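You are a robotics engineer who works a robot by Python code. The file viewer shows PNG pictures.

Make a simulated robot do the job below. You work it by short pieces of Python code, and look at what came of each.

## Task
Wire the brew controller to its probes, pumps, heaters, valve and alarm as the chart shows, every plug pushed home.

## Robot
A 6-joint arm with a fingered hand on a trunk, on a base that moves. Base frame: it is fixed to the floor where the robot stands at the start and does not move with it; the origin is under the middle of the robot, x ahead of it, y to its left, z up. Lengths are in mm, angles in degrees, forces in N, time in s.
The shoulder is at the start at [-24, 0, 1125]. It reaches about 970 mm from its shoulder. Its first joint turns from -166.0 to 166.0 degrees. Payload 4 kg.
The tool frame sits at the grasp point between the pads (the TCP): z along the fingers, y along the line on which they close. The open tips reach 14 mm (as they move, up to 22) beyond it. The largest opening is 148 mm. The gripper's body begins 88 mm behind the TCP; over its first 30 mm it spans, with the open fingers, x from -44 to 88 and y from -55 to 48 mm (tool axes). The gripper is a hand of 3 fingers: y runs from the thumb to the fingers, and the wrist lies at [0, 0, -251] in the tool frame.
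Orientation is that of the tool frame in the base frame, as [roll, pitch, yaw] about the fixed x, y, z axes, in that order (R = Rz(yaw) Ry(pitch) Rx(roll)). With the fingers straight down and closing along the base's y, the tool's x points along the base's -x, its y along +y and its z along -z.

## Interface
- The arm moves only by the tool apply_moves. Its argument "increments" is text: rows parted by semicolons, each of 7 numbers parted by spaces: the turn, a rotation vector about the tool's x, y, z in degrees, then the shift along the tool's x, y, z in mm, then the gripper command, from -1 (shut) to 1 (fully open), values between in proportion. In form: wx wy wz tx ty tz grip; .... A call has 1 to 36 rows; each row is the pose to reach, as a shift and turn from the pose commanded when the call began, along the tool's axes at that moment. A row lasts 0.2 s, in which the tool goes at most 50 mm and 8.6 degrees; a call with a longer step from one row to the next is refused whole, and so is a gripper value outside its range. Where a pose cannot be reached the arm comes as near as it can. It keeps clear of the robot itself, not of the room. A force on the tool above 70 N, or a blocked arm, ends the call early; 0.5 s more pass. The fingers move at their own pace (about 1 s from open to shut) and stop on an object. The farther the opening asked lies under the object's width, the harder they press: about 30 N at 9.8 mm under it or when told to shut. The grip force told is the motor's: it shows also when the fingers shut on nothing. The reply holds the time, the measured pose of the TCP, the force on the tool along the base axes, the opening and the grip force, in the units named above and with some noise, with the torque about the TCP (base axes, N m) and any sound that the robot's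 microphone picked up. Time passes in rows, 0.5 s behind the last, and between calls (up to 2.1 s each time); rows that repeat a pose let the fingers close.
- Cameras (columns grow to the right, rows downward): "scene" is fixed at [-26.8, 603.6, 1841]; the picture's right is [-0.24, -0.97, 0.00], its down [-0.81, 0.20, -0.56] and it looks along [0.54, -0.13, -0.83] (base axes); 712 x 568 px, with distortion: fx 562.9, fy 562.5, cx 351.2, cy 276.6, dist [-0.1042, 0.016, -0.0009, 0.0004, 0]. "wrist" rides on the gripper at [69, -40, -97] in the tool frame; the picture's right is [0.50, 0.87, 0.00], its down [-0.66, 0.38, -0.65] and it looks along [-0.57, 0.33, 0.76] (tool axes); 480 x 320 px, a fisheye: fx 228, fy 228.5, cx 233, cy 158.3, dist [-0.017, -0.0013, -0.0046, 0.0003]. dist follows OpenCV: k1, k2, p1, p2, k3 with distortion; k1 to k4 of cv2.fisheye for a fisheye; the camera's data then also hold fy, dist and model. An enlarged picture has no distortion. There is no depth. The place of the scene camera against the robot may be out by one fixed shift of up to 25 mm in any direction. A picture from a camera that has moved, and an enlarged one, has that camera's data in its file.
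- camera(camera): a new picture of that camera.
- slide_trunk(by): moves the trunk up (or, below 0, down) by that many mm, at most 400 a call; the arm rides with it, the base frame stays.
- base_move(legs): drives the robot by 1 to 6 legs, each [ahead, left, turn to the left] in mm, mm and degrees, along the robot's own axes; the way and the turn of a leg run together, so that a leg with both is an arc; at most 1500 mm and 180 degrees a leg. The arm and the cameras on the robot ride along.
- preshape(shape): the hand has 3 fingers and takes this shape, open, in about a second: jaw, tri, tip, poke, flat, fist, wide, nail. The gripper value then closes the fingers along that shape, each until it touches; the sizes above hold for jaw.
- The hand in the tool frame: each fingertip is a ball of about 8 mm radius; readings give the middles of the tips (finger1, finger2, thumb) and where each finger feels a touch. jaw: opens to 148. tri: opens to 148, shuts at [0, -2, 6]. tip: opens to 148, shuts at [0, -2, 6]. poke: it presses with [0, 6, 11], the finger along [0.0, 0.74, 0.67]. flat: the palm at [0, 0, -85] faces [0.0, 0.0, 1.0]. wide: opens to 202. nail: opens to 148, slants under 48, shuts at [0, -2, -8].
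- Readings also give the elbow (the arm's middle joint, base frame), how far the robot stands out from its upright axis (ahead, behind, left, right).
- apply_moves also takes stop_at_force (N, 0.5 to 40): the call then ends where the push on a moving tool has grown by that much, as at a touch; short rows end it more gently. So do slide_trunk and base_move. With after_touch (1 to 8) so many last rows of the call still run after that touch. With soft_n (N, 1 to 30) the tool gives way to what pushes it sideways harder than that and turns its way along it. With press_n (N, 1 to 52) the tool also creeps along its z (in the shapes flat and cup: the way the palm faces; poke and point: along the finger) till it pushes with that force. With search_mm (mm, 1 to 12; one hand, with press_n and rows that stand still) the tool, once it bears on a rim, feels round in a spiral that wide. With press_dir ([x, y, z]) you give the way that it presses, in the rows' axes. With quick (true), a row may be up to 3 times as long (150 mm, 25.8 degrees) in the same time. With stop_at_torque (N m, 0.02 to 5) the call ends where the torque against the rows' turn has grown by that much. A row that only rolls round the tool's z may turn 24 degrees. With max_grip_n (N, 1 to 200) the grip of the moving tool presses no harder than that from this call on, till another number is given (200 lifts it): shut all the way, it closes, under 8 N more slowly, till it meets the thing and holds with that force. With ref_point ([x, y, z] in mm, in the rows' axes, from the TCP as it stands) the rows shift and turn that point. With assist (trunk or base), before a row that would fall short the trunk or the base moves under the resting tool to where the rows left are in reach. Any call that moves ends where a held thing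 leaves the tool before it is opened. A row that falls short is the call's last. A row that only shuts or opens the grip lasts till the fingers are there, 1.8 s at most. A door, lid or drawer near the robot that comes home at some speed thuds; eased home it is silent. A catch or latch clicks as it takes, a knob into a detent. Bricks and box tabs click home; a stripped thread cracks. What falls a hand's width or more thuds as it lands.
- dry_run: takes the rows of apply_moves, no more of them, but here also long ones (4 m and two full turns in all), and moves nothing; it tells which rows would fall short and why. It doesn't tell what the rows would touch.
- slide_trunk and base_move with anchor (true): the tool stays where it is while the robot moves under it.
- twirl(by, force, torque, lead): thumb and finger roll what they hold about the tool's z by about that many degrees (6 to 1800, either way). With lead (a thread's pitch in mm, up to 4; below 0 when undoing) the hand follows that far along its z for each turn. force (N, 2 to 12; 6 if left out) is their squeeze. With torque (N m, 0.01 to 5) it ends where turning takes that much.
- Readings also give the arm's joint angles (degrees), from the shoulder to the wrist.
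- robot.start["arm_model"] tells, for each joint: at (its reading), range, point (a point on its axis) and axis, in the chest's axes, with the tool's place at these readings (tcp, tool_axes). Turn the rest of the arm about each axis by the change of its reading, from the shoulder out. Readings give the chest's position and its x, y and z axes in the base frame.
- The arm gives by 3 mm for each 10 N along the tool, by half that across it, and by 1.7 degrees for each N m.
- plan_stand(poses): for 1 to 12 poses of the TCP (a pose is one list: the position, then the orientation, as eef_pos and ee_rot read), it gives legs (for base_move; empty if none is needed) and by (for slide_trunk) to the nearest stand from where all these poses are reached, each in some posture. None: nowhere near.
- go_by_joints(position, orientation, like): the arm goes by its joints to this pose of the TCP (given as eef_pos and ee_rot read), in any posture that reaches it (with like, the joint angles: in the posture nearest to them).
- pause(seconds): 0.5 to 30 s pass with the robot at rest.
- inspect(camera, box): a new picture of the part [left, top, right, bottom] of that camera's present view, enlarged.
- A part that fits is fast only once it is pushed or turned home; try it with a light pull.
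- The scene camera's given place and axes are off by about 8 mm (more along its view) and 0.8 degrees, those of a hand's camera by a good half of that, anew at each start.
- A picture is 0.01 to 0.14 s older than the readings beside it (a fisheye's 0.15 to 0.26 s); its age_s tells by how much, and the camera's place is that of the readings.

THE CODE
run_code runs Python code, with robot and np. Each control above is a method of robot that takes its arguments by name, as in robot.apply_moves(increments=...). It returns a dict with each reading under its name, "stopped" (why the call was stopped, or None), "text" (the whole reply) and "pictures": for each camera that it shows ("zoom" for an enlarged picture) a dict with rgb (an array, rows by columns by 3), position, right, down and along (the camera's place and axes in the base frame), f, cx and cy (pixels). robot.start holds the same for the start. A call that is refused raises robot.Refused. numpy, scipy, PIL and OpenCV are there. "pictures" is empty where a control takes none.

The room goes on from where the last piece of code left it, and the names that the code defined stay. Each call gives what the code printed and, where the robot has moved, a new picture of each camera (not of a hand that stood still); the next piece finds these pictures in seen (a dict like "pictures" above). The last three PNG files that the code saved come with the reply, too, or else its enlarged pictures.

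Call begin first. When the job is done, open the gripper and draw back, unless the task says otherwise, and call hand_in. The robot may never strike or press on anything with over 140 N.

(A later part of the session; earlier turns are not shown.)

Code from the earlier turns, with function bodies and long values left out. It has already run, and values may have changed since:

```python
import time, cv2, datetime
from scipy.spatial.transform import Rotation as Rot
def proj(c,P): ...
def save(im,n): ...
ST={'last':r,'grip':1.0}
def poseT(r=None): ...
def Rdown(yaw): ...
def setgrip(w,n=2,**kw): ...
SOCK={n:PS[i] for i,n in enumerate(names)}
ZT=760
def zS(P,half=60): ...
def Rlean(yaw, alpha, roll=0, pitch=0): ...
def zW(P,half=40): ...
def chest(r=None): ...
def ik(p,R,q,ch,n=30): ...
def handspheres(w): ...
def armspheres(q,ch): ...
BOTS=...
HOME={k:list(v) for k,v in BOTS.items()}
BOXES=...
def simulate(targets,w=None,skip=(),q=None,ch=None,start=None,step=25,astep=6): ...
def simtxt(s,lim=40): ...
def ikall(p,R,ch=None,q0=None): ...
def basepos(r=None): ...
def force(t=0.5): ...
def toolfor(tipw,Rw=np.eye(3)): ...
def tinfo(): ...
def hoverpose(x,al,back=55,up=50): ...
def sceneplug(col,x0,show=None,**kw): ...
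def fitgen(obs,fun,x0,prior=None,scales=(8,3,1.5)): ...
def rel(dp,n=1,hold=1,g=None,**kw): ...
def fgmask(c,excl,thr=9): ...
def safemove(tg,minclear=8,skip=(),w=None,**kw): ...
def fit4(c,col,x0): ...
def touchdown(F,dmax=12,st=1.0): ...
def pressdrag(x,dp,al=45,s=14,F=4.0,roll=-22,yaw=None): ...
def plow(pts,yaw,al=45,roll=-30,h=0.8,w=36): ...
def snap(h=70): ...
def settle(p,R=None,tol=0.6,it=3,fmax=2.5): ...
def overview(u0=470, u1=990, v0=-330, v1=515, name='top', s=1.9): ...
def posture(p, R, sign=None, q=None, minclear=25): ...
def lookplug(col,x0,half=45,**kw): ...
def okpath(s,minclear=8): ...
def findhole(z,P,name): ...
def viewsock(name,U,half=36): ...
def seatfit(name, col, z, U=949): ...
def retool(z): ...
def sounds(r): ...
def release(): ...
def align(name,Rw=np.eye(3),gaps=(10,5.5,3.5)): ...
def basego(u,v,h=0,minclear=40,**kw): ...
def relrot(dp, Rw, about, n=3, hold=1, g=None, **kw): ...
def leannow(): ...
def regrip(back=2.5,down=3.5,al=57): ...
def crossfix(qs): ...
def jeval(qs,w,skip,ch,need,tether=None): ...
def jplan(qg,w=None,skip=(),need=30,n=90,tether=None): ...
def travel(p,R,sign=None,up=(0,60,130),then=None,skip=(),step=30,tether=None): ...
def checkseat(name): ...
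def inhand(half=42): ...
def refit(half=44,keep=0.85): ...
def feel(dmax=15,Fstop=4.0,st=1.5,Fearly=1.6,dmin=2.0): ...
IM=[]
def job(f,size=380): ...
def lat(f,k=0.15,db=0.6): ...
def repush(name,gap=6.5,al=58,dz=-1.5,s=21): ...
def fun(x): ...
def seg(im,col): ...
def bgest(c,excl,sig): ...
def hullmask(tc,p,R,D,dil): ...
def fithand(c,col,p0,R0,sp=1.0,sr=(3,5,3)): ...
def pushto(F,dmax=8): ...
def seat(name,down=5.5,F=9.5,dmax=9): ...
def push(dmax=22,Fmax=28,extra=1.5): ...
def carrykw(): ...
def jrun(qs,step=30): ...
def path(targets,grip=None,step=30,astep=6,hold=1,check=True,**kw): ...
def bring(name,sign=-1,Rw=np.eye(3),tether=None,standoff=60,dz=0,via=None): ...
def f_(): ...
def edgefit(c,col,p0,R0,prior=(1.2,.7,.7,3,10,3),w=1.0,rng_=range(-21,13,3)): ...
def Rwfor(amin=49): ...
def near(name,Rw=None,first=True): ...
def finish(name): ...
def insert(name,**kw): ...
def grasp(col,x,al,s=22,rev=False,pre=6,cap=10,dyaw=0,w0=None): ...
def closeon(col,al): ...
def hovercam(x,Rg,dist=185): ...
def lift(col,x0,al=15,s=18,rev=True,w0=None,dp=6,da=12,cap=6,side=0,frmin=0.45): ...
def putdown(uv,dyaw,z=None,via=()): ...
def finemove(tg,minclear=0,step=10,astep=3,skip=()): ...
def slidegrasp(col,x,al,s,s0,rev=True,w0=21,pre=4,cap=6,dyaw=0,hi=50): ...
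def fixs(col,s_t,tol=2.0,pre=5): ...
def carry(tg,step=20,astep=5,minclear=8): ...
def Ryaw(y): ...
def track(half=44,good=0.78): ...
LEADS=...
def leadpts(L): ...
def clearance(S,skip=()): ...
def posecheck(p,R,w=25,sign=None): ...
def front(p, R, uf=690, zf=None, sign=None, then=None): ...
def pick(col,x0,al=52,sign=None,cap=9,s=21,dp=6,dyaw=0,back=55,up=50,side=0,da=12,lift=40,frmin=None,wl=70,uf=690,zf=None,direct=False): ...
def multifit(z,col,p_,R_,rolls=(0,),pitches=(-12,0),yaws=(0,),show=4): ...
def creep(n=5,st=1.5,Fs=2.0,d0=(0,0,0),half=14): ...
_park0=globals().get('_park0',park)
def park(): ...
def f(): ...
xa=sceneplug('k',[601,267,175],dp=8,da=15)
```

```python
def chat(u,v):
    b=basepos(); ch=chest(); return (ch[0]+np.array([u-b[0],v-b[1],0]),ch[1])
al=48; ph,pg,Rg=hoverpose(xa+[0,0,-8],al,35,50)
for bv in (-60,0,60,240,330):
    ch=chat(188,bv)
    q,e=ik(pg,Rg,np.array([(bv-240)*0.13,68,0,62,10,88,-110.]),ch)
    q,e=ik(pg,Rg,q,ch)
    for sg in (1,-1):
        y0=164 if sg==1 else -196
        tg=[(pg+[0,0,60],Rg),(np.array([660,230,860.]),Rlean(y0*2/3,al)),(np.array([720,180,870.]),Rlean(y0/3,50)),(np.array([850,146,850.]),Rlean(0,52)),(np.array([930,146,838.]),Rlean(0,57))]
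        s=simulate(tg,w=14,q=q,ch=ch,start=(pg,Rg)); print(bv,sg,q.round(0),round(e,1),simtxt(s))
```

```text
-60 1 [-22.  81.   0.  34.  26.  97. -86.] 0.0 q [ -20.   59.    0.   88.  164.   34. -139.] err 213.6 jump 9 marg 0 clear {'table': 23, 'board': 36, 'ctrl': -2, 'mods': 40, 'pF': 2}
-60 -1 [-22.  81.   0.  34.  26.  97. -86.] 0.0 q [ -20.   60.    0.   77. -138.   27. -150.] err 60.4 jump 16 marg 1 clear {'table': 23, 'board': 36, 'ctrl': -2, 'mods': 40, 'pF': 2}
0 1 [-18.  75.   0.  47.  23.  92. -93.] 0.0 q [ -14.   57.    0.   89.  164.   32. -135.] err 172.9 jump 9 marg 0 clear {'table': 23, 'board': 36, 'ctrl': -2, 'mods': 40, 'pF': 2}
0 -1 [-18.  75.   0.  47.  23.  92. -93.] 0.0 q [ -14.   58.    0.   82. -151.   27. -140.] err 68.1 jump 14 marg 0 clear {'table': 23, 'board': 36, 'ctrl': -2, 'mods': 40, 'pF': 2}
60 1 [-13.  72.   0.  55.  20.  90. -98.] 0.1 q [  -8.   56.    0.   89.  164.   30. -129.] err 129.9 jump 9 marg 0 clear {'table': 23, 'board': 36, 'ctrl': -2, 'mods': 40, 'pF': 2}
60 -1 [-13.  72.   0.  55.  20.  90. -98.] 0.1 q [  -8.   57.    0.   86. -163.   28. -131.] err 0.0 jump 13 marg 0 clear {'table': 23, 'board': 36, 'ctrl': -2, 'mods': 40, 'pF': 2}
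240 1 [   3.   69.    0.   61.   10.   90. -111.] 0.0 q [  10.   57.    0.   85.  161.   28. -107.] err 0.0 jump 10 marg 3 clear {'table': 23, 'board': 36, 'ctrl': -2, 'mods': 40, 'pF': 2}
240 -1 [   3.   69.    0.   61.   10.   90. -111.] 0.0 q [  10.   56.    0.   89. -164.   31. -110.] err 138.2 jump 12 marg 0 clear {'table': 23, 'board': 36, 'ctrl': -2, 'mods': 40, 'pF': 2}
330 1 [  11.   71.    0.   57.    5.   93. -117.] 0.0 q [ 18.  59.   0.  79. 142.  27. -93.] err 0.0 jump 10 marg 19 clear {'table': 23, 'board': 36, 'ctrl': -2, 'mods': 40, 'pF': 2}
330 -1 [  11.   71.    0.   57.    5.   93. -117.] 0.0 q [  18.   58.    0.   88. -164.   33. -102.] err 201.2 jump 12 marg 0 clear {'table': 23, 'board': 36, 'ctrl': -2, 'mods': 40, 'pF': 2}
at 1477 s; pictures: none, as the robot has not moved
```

```python
def f():
    basego(188,325)
    pick('k',xa,al=48,dyaw=-8,back=35,s=22,cap=10.5,sign=1,wl=64)
job(f,600)
```

```text
base [189.64 321.95  -0.1 ] None
wrist fit [598.36 270.71 176.42] 1.63 0.58 120
   z 780.4 F [-0.34 -0.22  6.94] tipz [790.5 768.1 769.2] r [19.1 21.2 19.6] w 24.2 gf 0.0 [(2, [-3.8, 1.4, -9.5], np.float64(759.8))]
   z 777.0 F [ 0.79 -1.36  4.26] tipz [781.5 769.9 768.8] r [ 8.2 13.7 13.1] w 16.1 gf 5.6 [(1, [-1.5, -5.4, -1.0], np.float64(768.9)), (2, [-1.7, 4.2, -4.3], np.float64(764.5))]
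hand fit [-0.7 -0.9  1.1 -3.6  3.8  0.1] 0.6 0.81 48 fingers [[-12.7, 1.0, 17.3], [-22.4, -9.4, 1.6], [-20.8, 14.0, 3.2]] tip px [-5.  9.] taken
   z 817.1 F [ 0.31 -0.1  -0.16] tipz [822.2 807.8 807.8] r [ 9.4 14.2 14.1] w 15.3 gf 4.3 [(1, [-2.1, -6.0, 0.8], np.float64(808.7)), (2, [1.1, 5.2, 1.4], np.float64(809.1))]
t 1512.0 T-pos [619.46 269.64 817.1 ] F [ 0.31 -0.1  -0.16] w 15.3 gf 4.3 stop None J [8.3, 65.5, 0.0, 61.5, 3.4, 93.7, -118.5]
at 1512 s; pictures: scene, wrist, a.png
```

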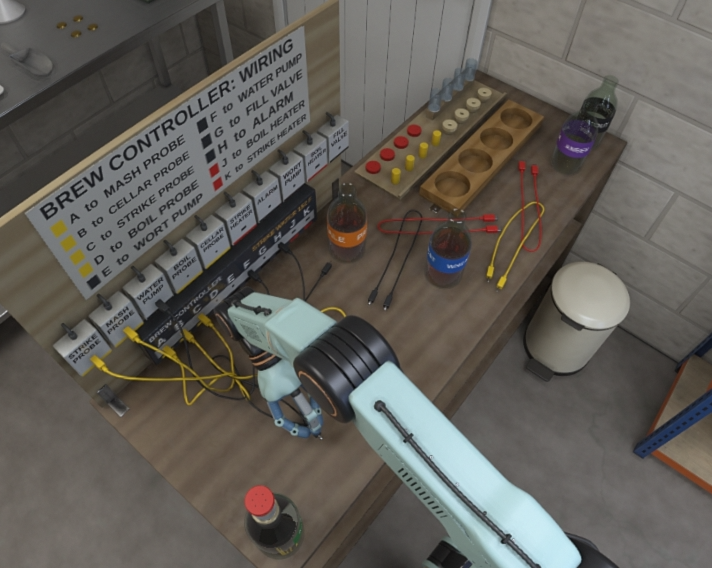

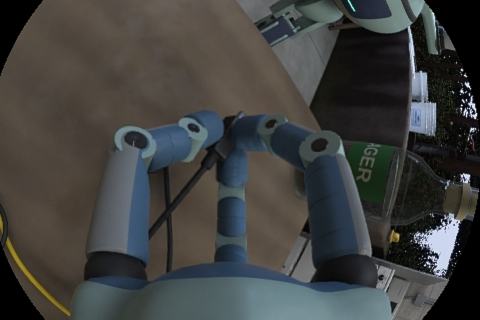

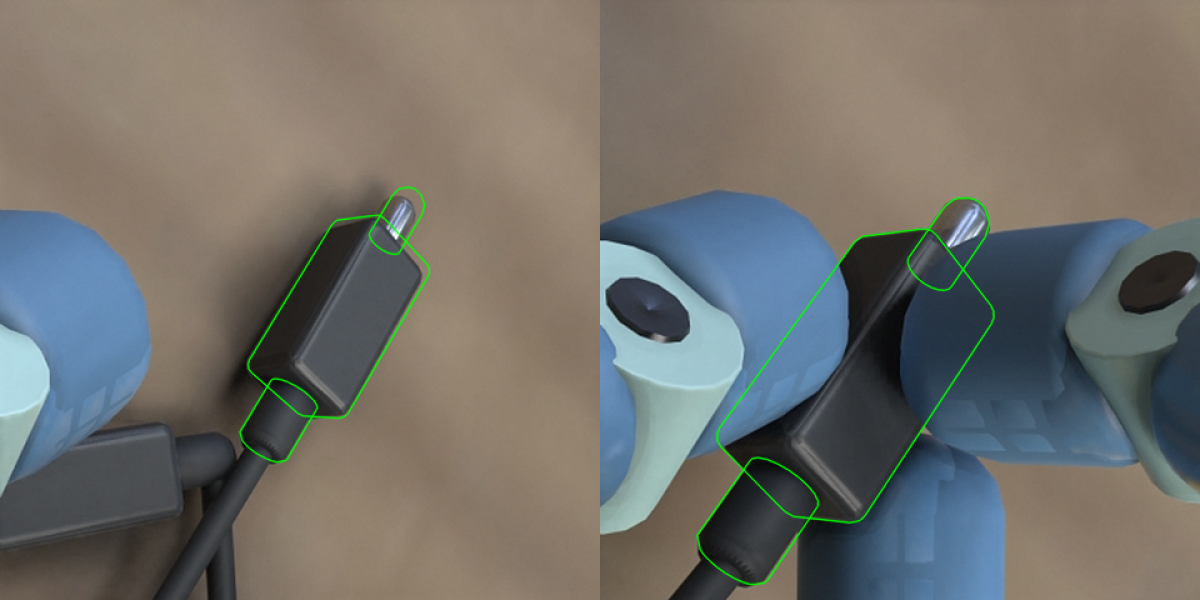

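```python
def f():
    pp,Rt=toolfor(SOCK['E']-[60,0,-5])
    safemove([(np.array([655,255,865.]),Ryaw(150)),(np.array([690,225,875.]),Ryaw(100)),(np.array([740,180,875.]),Ryaw(45)),(np.array([810,150,860.]),Ryaw(5)),(pp,Rt)],step=20,astep=7); print(force()); tinfo()
    near('E'); tinfo()
job(f,600)
```

```text
[-0.35  0.29 -0.09]
   z 847.3 F [-0.35  0.29 -0.09] tipz [852.7 838.2 838.9] r [ 9.7 14.2 14.4] w 13.5 gf 5.0 [(1, [0.5, 5.6, 1.0], np.float64(839.2)), (2, [0.3, -5.9, 0.2], np.float64(839.0))]
track [ 0.2 -0.3  0.1  0.4 -3.6 -0.6] 0.49 0.8 taken lean 48
lean in hand 48, nose up 1
J [ 17.4  55.1   0.   82.6 133.1  19.3 -79.5]
hole [949.   144.8  827.11] size [6.88 6.62] tip [938.04 147.   829.79] tip-hole [-10.96   2.2    2.68]
hole [949.   142.87 826.48] size [7.   6.88] tip [942.12 143.78 827.69] tip-hole [-6.88  0.91  1.22]
hole [949.   144.53 827.57] size [6.88 6.62] tip [945.04 143.82 826.79] tip-hole [-3.96 -0.71 -0.78]
   z 837.7 F [ 0.07 -0.25 -0.8 ] tipz [842.7 828.3 829.2] r [ 9.7 15.  14.4] w 13.9 gf 4.5 [(1, [1.0, 5.6, 0.5], np.float64(828.8)), (2, [-0.8, -6.1, -0.4], np.float64(828.8))]
t 1526.0 T-pos [914.49 145.75 837.7 ] F [ 0.07 -0.25 -0.8 ] w 13.9 gf 4.5 stop None J [17.5, 56.4, 0.0, 80.4, 130.9, 18.7, -77.2]
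at 1526 s; pictures: scene, wrist, a.png
```

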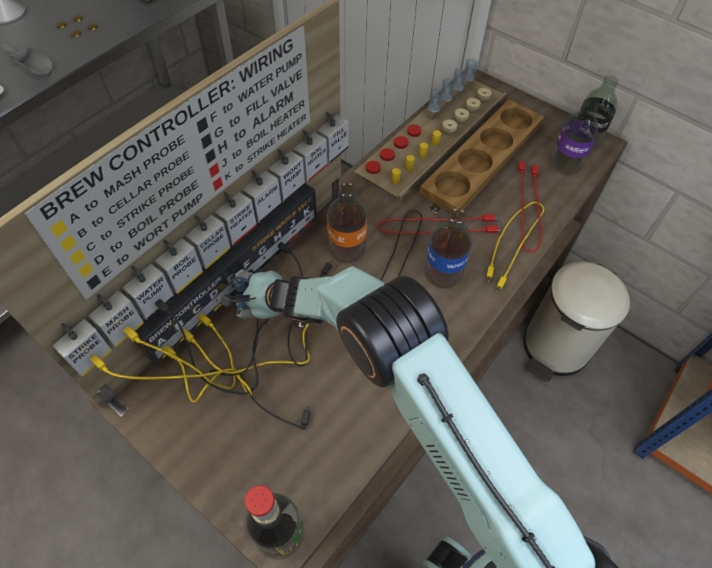

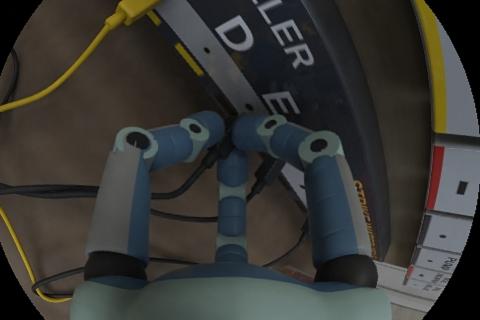

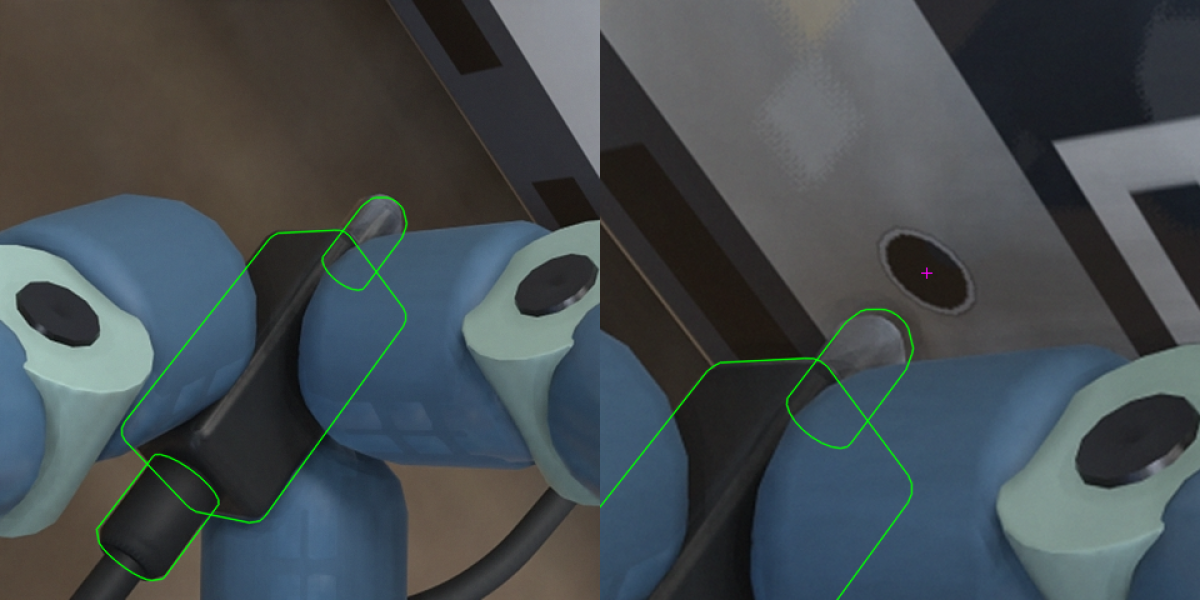

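```python
job(lambda: creep(5,d0=(0,0.1,0.5),Fs=2.5),390)
```

```text
[947.1 144.2 826.5] [-0.4  0.5 -0. ]
   [947.5 144.3 826.9] [-0.4  0.6  0.3]
   [949.3 143.  828. ] [-0.5  0.9  0.4]
   [951.5 143.3 828. ] [-1.2  1.2  0.7]
   [952.8 143.7 828.9] [-2.5  1.2  0.9]
t 1532.0 T-pos [922.29 145.61 839.8 ] F [-2.54  0.87  0.67] w 14.3 gf 10.1 stop None J [17.3, 57.0, 0.0, 78.5, 128.4, 17.8, -74.5]
at 1532 s; pictures: scene, wrist, a.png
```

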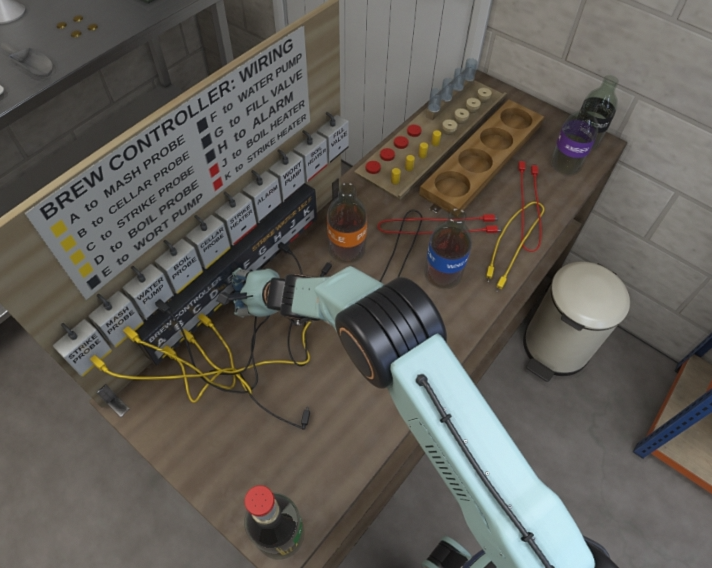

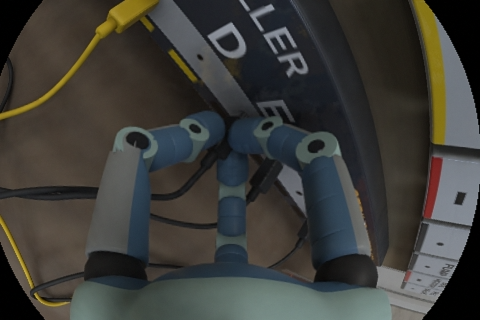

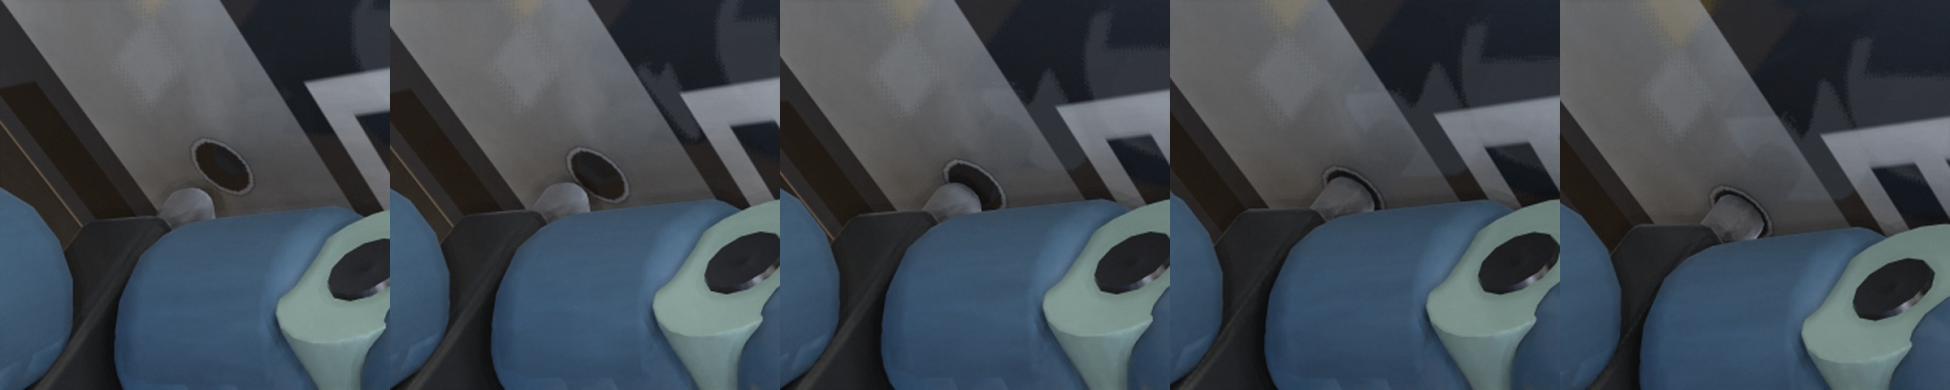

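```python
job(lambda: seat('E'),480)
```

```text
pushto 1.5: -3.8 1.4 2.0  | 3.0: -5.3 1.2 2.8  | 4.5: -6.6 1.1 1.3  | 6.0: -8.2 0.7 1.5  | 7.5: -9.0 1.1 1.0  | 9.0: -11.0 1.0 0.9 
   z 833.9 F [0.09 0.28 3.05] tipz [840.4 826.9 826.9] r [ 9.7 13.1 12.4] w 17.7 gf 23.3 [(0, [5.3, -1.6, -6.5], np.float64(833.9)), (1, [-0.3, 6.4, 1.8], np.float64(828.7)), (2, [-0.1, -4.1, 0.0], np.float64(826.9))]
   push 3: -4.8 -0.2 6.7  | 6: -10.2 0.2 6.6  | 9: -13.9 0.5 7.8  | 11: -15.6 0.6 6.4  | 13: -12.8 -0 6.7 snap | 14.5: -16.1 -0.6 6.8 
t 1557.6 T-pos [876.44 146.39 880.  ] F [-0.09  0.05 -0.04] w 24.7 gf 0.1 stop None J [19.5, 49.1, 0.0, 95.3, 146.7, 32.0, -94.5]
at 1558 s; pictures: scene, wrist, a.png
```

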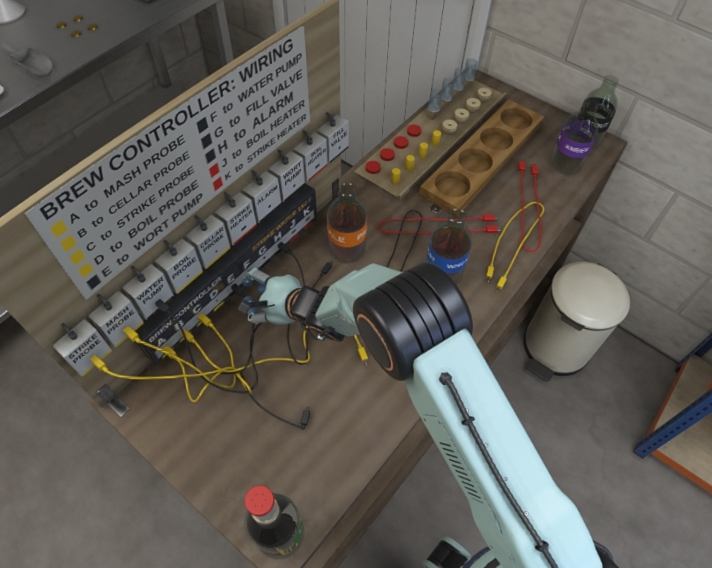

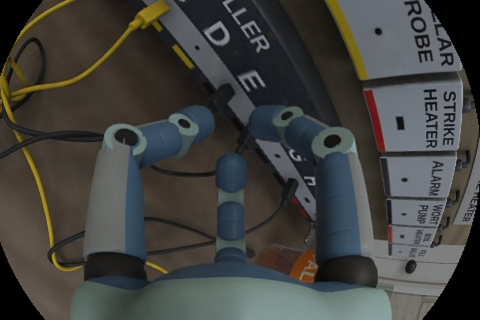

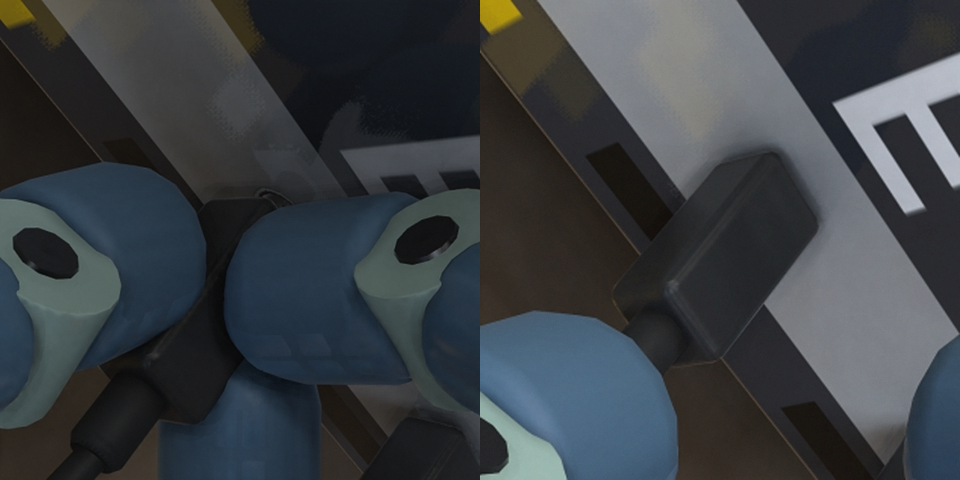

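```python
def f():
    park(); basego(188,200); overview(u0=470,v0=-750,v1=300,s=1.85)
job(f)
```

```text
base [187.97 199.68   0.  ] None
t 1570.2 T-pos [ 638.32 -182.7  1131.3 ] F [-0.26  0.32  0.2 ] w 24.7 gf 0.1 stop None J [51.3, 11.2, 0.0, 119.1, -67.3, -32.2, 112.6]
at 1570 s; pictures: scene, wrist, top.png
```

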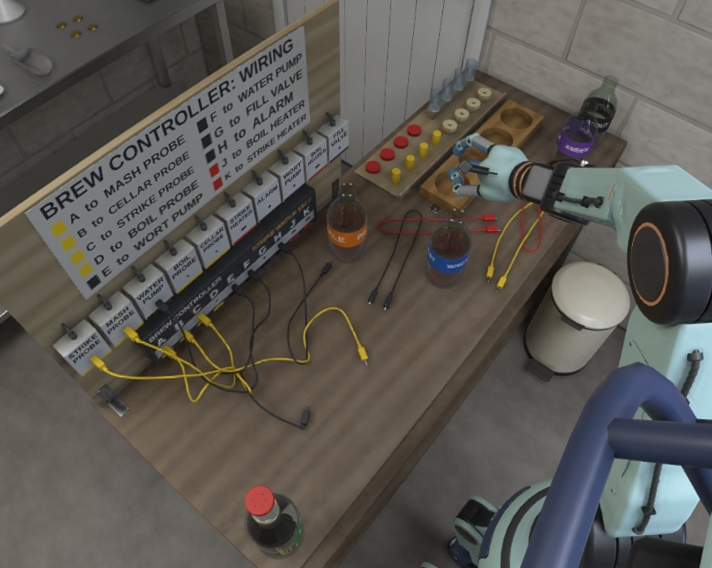

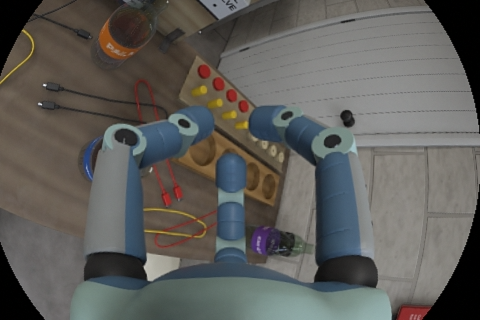

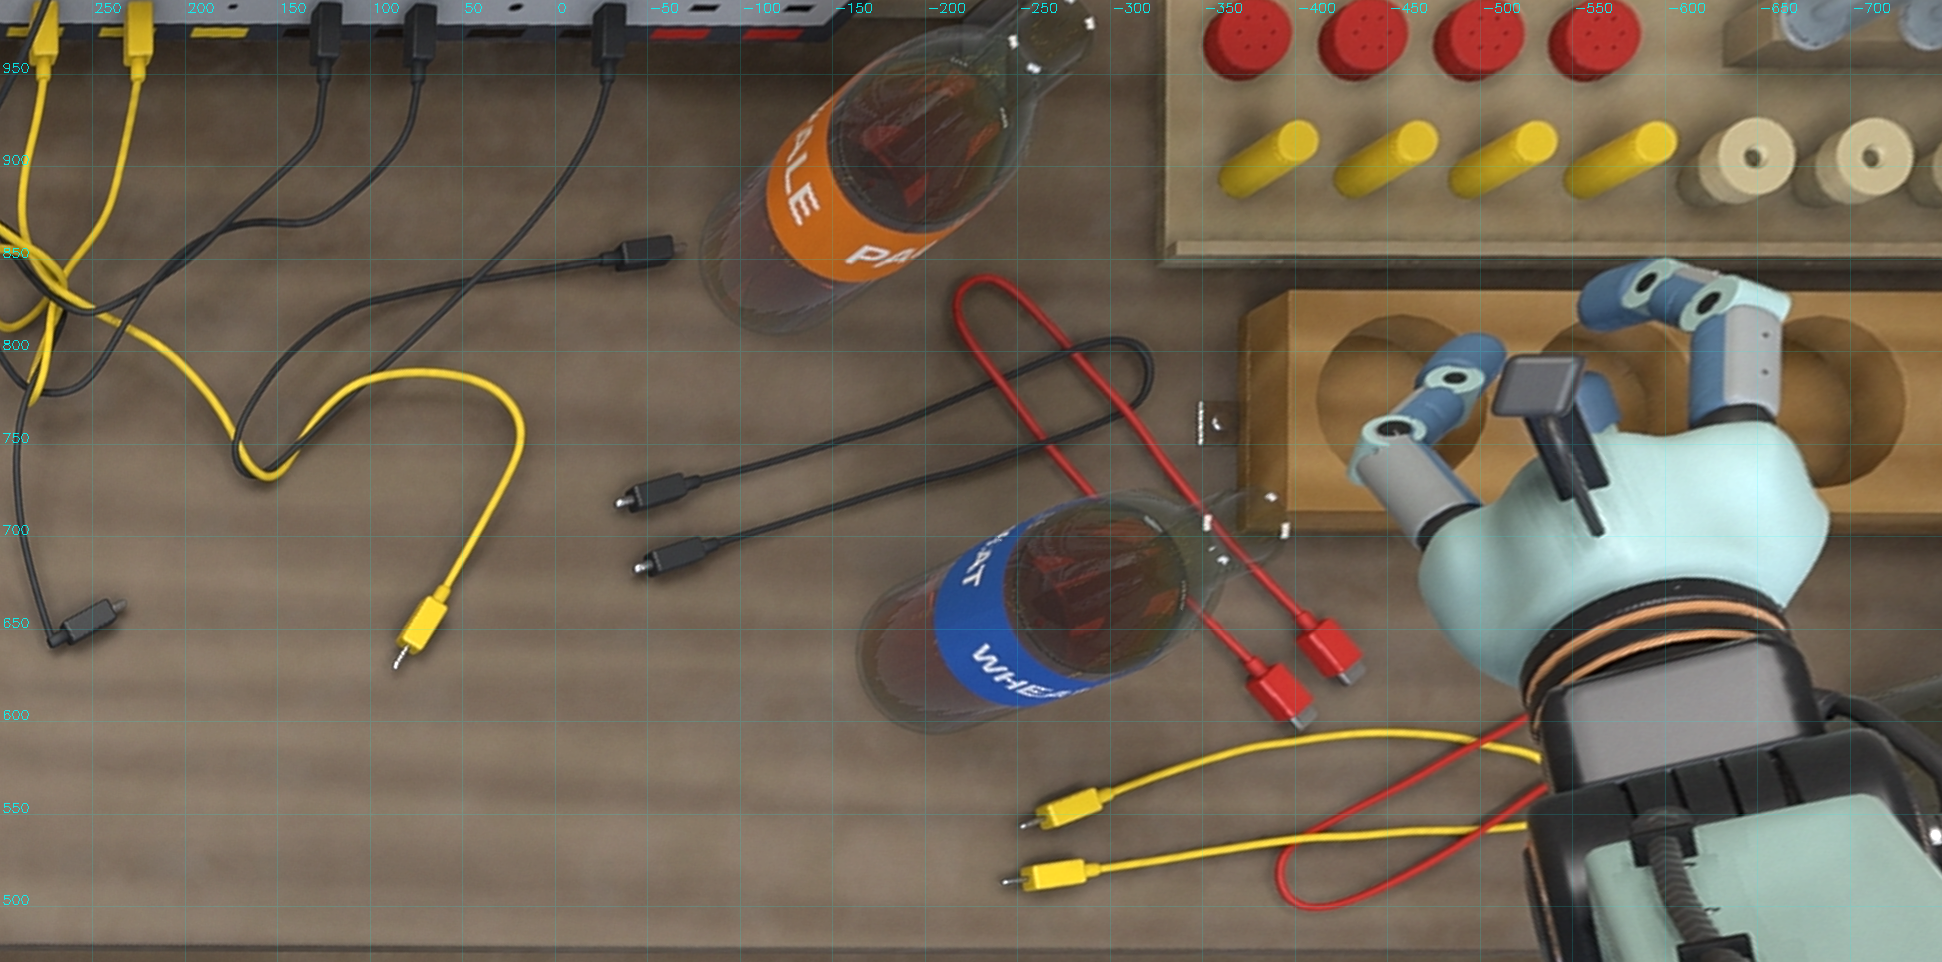

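```python
k4a=sceneplug('k',[720,-42,105],dp=8,da=15); k4b=sceneplug('k',[686,-52,105],dp=8,da=15)
y4a=sceneplug('y',[547,-262,108],dp=8,da=15); y4b=sceneplug('y',[515,-253,97],dp=8,da=15)
save(np.clip(zS([780,-270,ZT],35)['rgb']*1.5,0,255).astype(np.uint8),'a')
def posecheck(p,R,w=25,ch=None):
    out=[]; ch=ch or chest()
    for q in ikall(p,R,ch):
        H=handspheres(w); S=np.vstack([np.c_[H[:,:3]@R.T+p,H[:,3]],armspheres(q,ch)])
        out.append((q.round(0).astype(int).tolist(),{k:round(float(v)) for k,v in clearance(S).items() if v<45 and k!='table'}))
    return out
for nm,x in (('k4a',k4a),('k4b',k4b),('y4a',y4a),('y4b',y4b)):
    for al,dy in ((52,0),(52,10),(46,10),(52,-10)):
        ph,pg,Rg=hoverpose(x+[0,0,dy],al,35,50); print(nm,al,dy,posecheck(pg,Rg,ch=chat(188,-60)))
```

```text
scene fit [719.32 -41.06 106.49] 1.32 0.81 116
scene fit [684.54 -51.15 108.44] 1.13 0.84 116
scene fit [ 547.63 -264.19  111.01] 0.46 1.0 115
scene fit [ 514.97 -255.18   97.55] 0.57 1.0 113
k4a 52 0 [([17, 73, 0, 55, -137, -83, 95], {'pale': 18, 'wheat': 5}), ([17, 73, 0, 55, 43, 83, -85], {'pale': 18, 'wheat': 5})]
k4a 52 10 [([15, 79, 0, 40, -142, -93, 96], {'pale': 0, 'wheat': 13}), ([15, 79, 0, 40, 38, 93, -84], {'pale': 0, 'wheat': 13})]
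k4a 46 10 [([14, 73, 0, 50, -145, -85, 95], {'pale': 2, 'wheat': 18}), ([14, 73, 0, 50, 35, 85, -85], {'pale': 2, 'wheat': 18})]
k4a 52 -10 [([18, 68, 0, 67, -130, -75, 94], {'pale': 33, 'wheat': 7}), ([18, 68, 0, 67, 50, 75, -86], {'pale': 33, 'wheat': 7})]
k4b 52 0 [([18, 69, 0, 64, -138, -81, 90], {'wheat': -16}), ([18, 69, 0, 64, 42, 81, -90], {'wheat': -16})]
k4b 52 10 [([16, 73, 0, 53, -144, -89, 90], {'pale': 32, 'wheat': -15}), ([16, 73, 0, 53, 36, 89, -90], {'pale': 32, 'wheat': -15})]
k4b 46 10 [([15, 69, 0, 61, -146, -81, 89], {'pale': 30, 'wheat': -7}), ([15, 69, 0, 61, 34, 81, -91], {'pale': 30, 'wheat': -7})]
k4b 52 -10 [([20, 65, 0, 74, -131, -74, 89], {'wheat': -12}), ([20, 65, 0, 74, 49, 74, -91], {'wheat': -12})]
y4a 52 0 [([40, 70, 0, 66, -154, -88, 74], {'wheat': 42}), ([40, 70, 0, 66, 26, 88, -106], {'wheat': 42})]
y4a 52 10 [([37, 72, 0, 61, 20, 93, -109], {'wheat': 35}), ([37, 72, 0, 61, -160, -93, 71], {'wheat': 35})]
y4a 46 10 [([37, 67, 0, 69, 19, 84, -109], {'wheat': 34}), ([37, 67, 0, 69, -161, -84, 71], {'wheat': 34})]
y4a 52 -10 [([43, 68, 0, 72, -149, -84, 76], {}), ([43, 68, 0, 72, 31, 84, -104], {})]
y4b 52 0 [([46, 64, 0, 82, -147, -78, 73], {}), ([46, 64, 0, 83, 33, 78, -107], {})]
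y4b 52 10 [([43, 66, 0, 77, -153, -82, 71], {}), ([43, 66, 0, 77, 27, 82, -109], {})]
y4b 46 10 [([42, 62, 0, 83, -154, -75, 71], {}), ([42, 62, 0, 83, 26, 75, -109], {})]
y4b 52 -10 [([49, 62, 0, 88, -141, -74, 73], {}), ([49, 62, 0, 88, 39, 74, -107], {})]
at 1570 s; pictures: a.png
```

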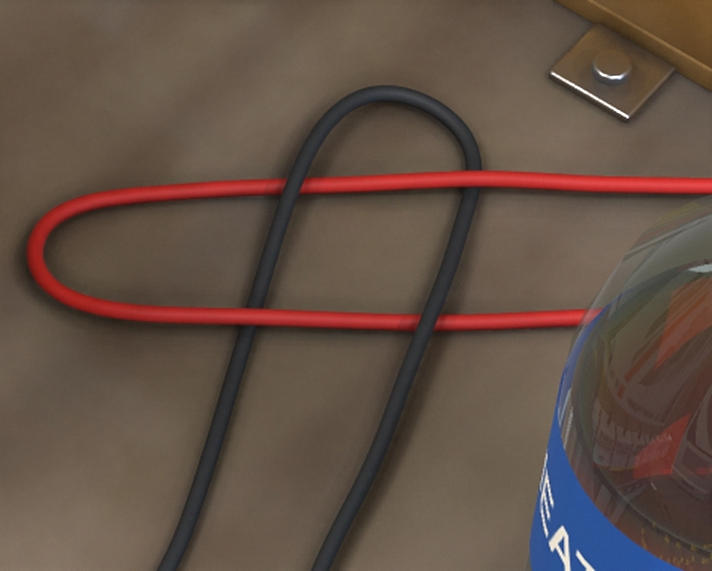

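```python
def f():
    travel([700,-20,1180],Rlean(-10,62),sign=-1); overview(u0=470,u1=880,v0=-790,v1=-150,s=2.8)
    IM.append(np.clip(zS([620,-415,ZT],22)['rgb'][:,70:641]*1.5,0,255).astype(np.uint8)); IM.append(np.clip(zS([650,-655,ZT],22)['rgb'][:,70:641]*1.5,0,255).astype(np.uint8)); IM.append(np.clip(zS([555,-490,ZT],38)['rgb'][:,70:641]*1.5,0,255).astype(np.uint8))
job(f,600)
```

```text
t 1572.1 T-pos [ 700.14  -20.21 1177.7 ] F [ 0.58  0.44 -0.1 ] w 24.7 gf 0.1 stop None J [32.0, -0.2, 0.0, 124.6, -60.6, -23.9, 111.6]
at 1572 s; pictures: scene, wrist, top.png, a.png
```

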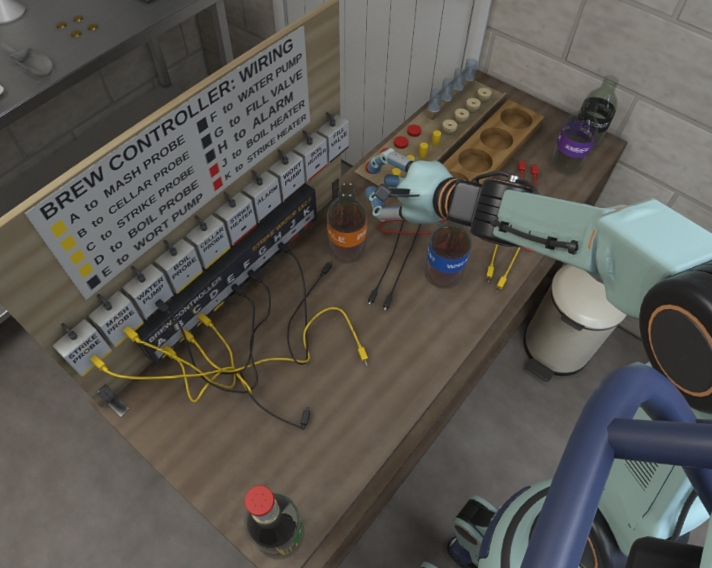

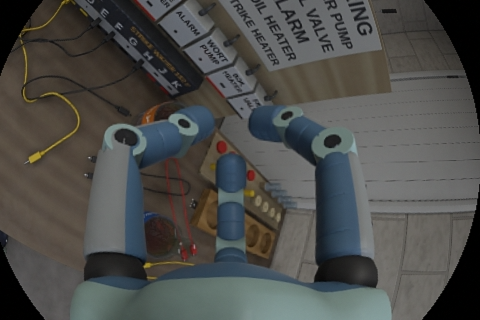

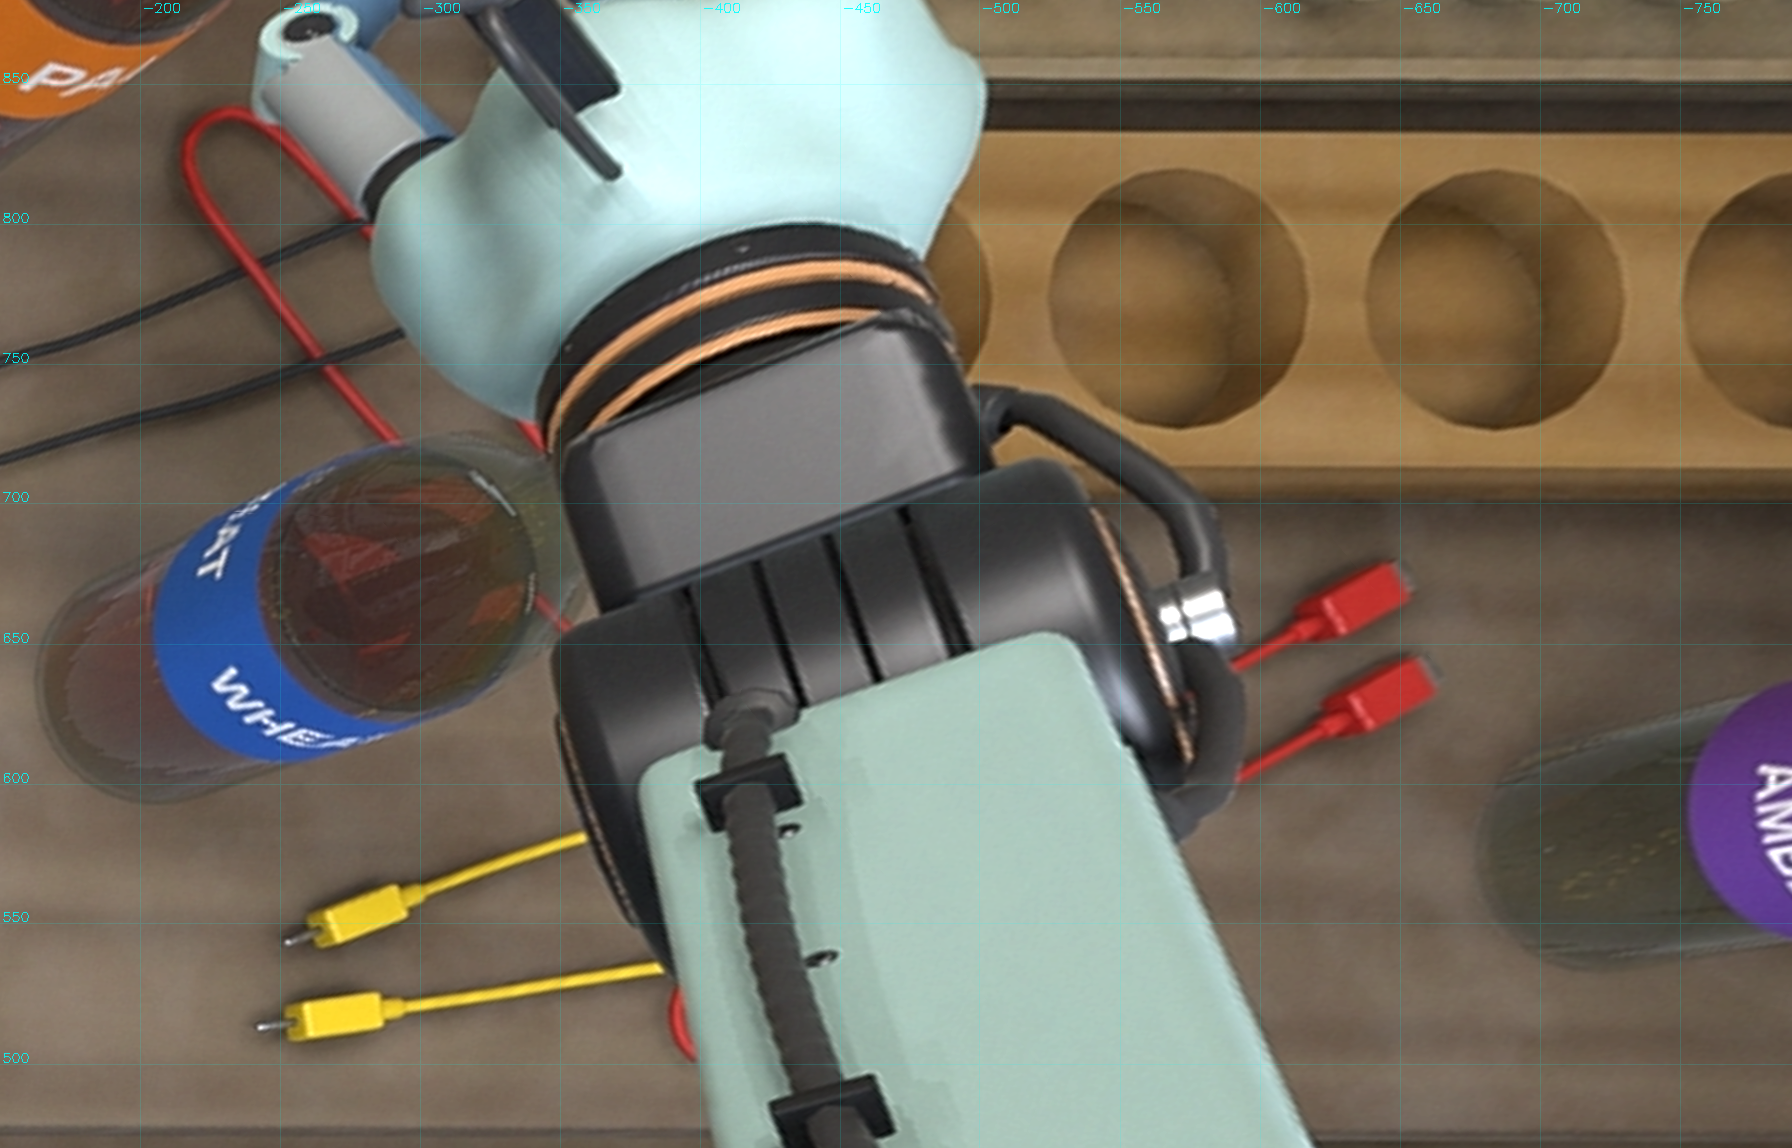

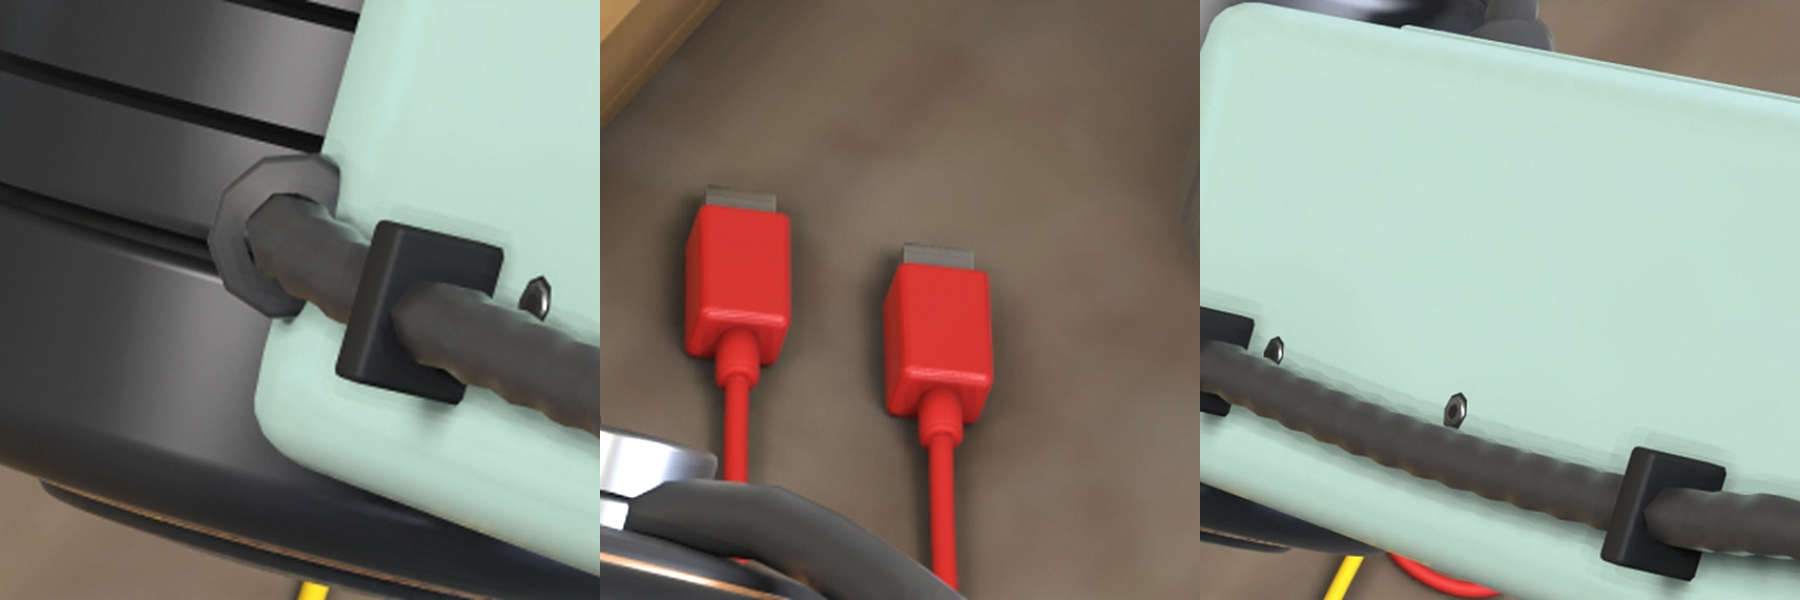

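```python
print(BOTS,HOME,BOXES)
for bv in (-100,-40,40):
  for yaw in (0,-60,60):
    for al in (0,8):
        R=Rot.from_euler('y',-al,degrees=True).as_matrix()@Rdown(yaw)
        print(bv,yaw,al,posecheck(np.array([855.4,-126,945]),R,w=80,ch=chat(193,bv))[:1],posecheck(np.array([855.4,-126,1010]),R,w=80,ch=chat(193,bv))[:1])
```

```text
{'lager': [np.float64(548.7971773133173), np.float64(444.2711821611026), 760, 1035], 'pale': [855.4, -126, 760, 964], 'wheat': [637.6, -209, 760, 967], 'amber': [585, -735, 760, 1000], 'stout': [570, -880, 760, 1000]} {'lager': [597.9, 161.2, 760, 1035], 'pale': [855.4, -126, 760, 964], 'wheat': [637.6, -209, 760, 967], 'amber': [585, -735, 760, 1000], 'stout': [570, -880, 760, 1000]} {'table': ([480, -940, 600], [1040, 515, 760]), 'board': ([987, -265, 760], [1010, 515, 1300]), 'ctrl': ([949, -125, 805], [990, 370, 887]), 'mods': ([949, -247, 943], [990, 492, 1022]), 'modcab': ([958, -230, 1020], [990, 475, 1050]), 'rack': ([700, -850, 760], [828, -375, 795]), 'tray': ([850, -890, 760], [1015, -335, 830]), 'airl': ([940, -890, 760], [1015, -630, 880])}
-100 0 0 [([2, 54, 0, 47, 0, 71, -2], {'pale': 11})] [([2, 51, 0, 42, 0, 79, -2], {'pale': 39})]
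-100 0 8 [([3, 47, 0, 62, 1, 55, -3], {'pale': 5})] [([3, 43, 0, 59, 1, 63, -3], {'pale': 32})]
-100 -60 0 [([2, 54, 0, 47, 0, 71, 58], {'pale': 11, 'mods': 22, 'modcab': 38})] [([2, 51, 0, 42, 0, 79, 58], {'pale': 39, 'mods': 27, 'modcab': 31})]
-100 -60 8 [([3, 47, 0, 63, 1, 55, 57], {'pale': 8, 'mods': 28, 'modcab': 44})] [([3, 43, 0, 59, 1, 63, 57], {'pale': 36, 'mods': 31, 'modcab': 37})]
-100 60 0 [([2, 54, 0, 47, 0, 71, -62], {'pale': 11, 'mods': 22, 'modcab': 41})] [([2, 51, 0, 42, 0, 79, -62], {'pale': 39, 'mods': 27, 'modcab': 31})]
-100 60 8 [([3, 47, 0, 63, 1, 55, -63], {'pale': 8, 'mods': 28, 'modcab': 44})] [([3, 43, 0, 59, 1, 63, -63], {'pale': 36, 'mods': 31, 'modcab': 37})]
-40 0 0 [([8, 55, 0, 45, 1, 73, -8], {'pale': 11})] [([8, 53, 0, 39, 1, 81, -8], {'pale': 39})]
-40 0 8 [([8, 48, 0, 61, 3, 56, -9], {'pale': 5})] [([8, 44, 0, 57, 2, 64, -9], {'pale': 32})]
-40 -60 0 [([8, 55, 0, 45, 1, 73, 52], {'pale': 11, 'mods': 22, 'modcab': 38})] [([8, 53, 0, 39, 1, 81, 52], {'pale': 39, 'mods': 27, 'modcab': 31})]
-40 -60 8 [([8, 48, 0, 60, 3, 57, 51], {'pale': 8, 'mods': 28, 'modcab': 44})] [([8, 44, 0, 57, 2, 64, 51], {'pale': 36, 'mods': 31, 'modcab': 37})]
-40 60 0 [([8, 55, 0, 45, 1, 73, -68], {'pale': 11, 'mods': 22, 'modcab': 41})] [([8, 53, 0, 39, 1, 81, -68], {'pale': 39, 'mods': 27, 'modcab': 31})]
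-40 60 8 [([8, 48, 0, 61, 3, 56, -69], {'pale': 8, 'mods': 28, 'modcab': 44})] [([8, 44, 0, 57, 2, 64, -69], {'pale': 36, 'mods': 31, 'modcab': 37})]
40 0 0 [([14, 60, 0, 35, 2, 77, -14], {'pale': 11})] [([14, 59, 0, 26, 2, 87, -14], {'pale': 39})]
40 0 8 [([15, 51, 0, 54, 5, 60, -17], {'pale': 5})] [([15, 48, 0, 50, 4, 68, -16], {'pale': 32})]
40 -60 0 [([14, 60, 0, 35, 2, 77, 46], {'pale': 11, 'mods': 22, 'modcab': 38})] [([14, 59, 0, 26, 2, 88, 46], {'pale': 39, 'mods': 27, 'modcab': 31})]
40 -60 8 [([15, 51, 0, 54, 5, 60, 44], {'pale': 8, 'mods': 28, 'modcab': 44})] [([15, 48, 0, 50, 4, 68, 44], {'pale': 36, 'mods': 31, 'modcab': 37})]
40 60 0 [([14, 60, 0, 35, 2, 77, -74], {'pale': 11, 'mods': 22, 'modcab': 41})] [([14, 59, 0, 26, 2, 87, -74], {'pale': 39, 'mods': 27, 'modcab': 31})]
40 60 8 [([15, 51, 0, 54, 5, 60, -76], {'pale': 8, 'mods': 28, 'modcab': 44})] [([15, 48, 0, 50, 4, 68, -76], {'pale': 36, 'mods': 31, 'modcab': 37})]
at 1572 s; pictures: none, as the robot has not moved
```

```python
def circ(c,P,r,col=(0,255,0),im=None):
    im=np.ascontiguousarray(np.clip(c['rgb']*1.3,0,255).astype(np.uint8)) if im is None else im
    a=np.linspace(0,2*np.pi,60); uv=proj(c,np.array(P,float)+np.c_[r*np.cos(a),r*np.sin(a),0*a]); cv2.polylines(im,[(uv*16).astype(np.int32)],True,col,1,cv2.LINE_AA,4); return im
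def f():
    basego(192,0); setgrip(80,3,max_grip_n=200)
    travel([800,-126,1060],Rdown(0),sign=1); safemove([(np.array([855.4,-126,1010.]),Rdown(0))]); settle(np.array([855.4,-126,1010.]),Rdown(0)); force()
    z=zW([855.4,-126,950],60); im=circ(z,[855.4,-126,962],18.5); IM.append(circ(z,[855.4,-126,935],18.5,(255,0,0),im)); ST['zb']=z
job(f,700)
```

```text
base [193.93   4.58  -0.2 ] None
t 1587.4 T-pos [ 855.65 -126.45 1010.3 ] F [0.33 0.35 0.07] w 79.2 gf 0.0 stop None J [11.3, 54.8, 0.0, 35.1, 1.3, 82.3, -11.4]
at 1587 s; pictures: scene, wrist, a.png
```

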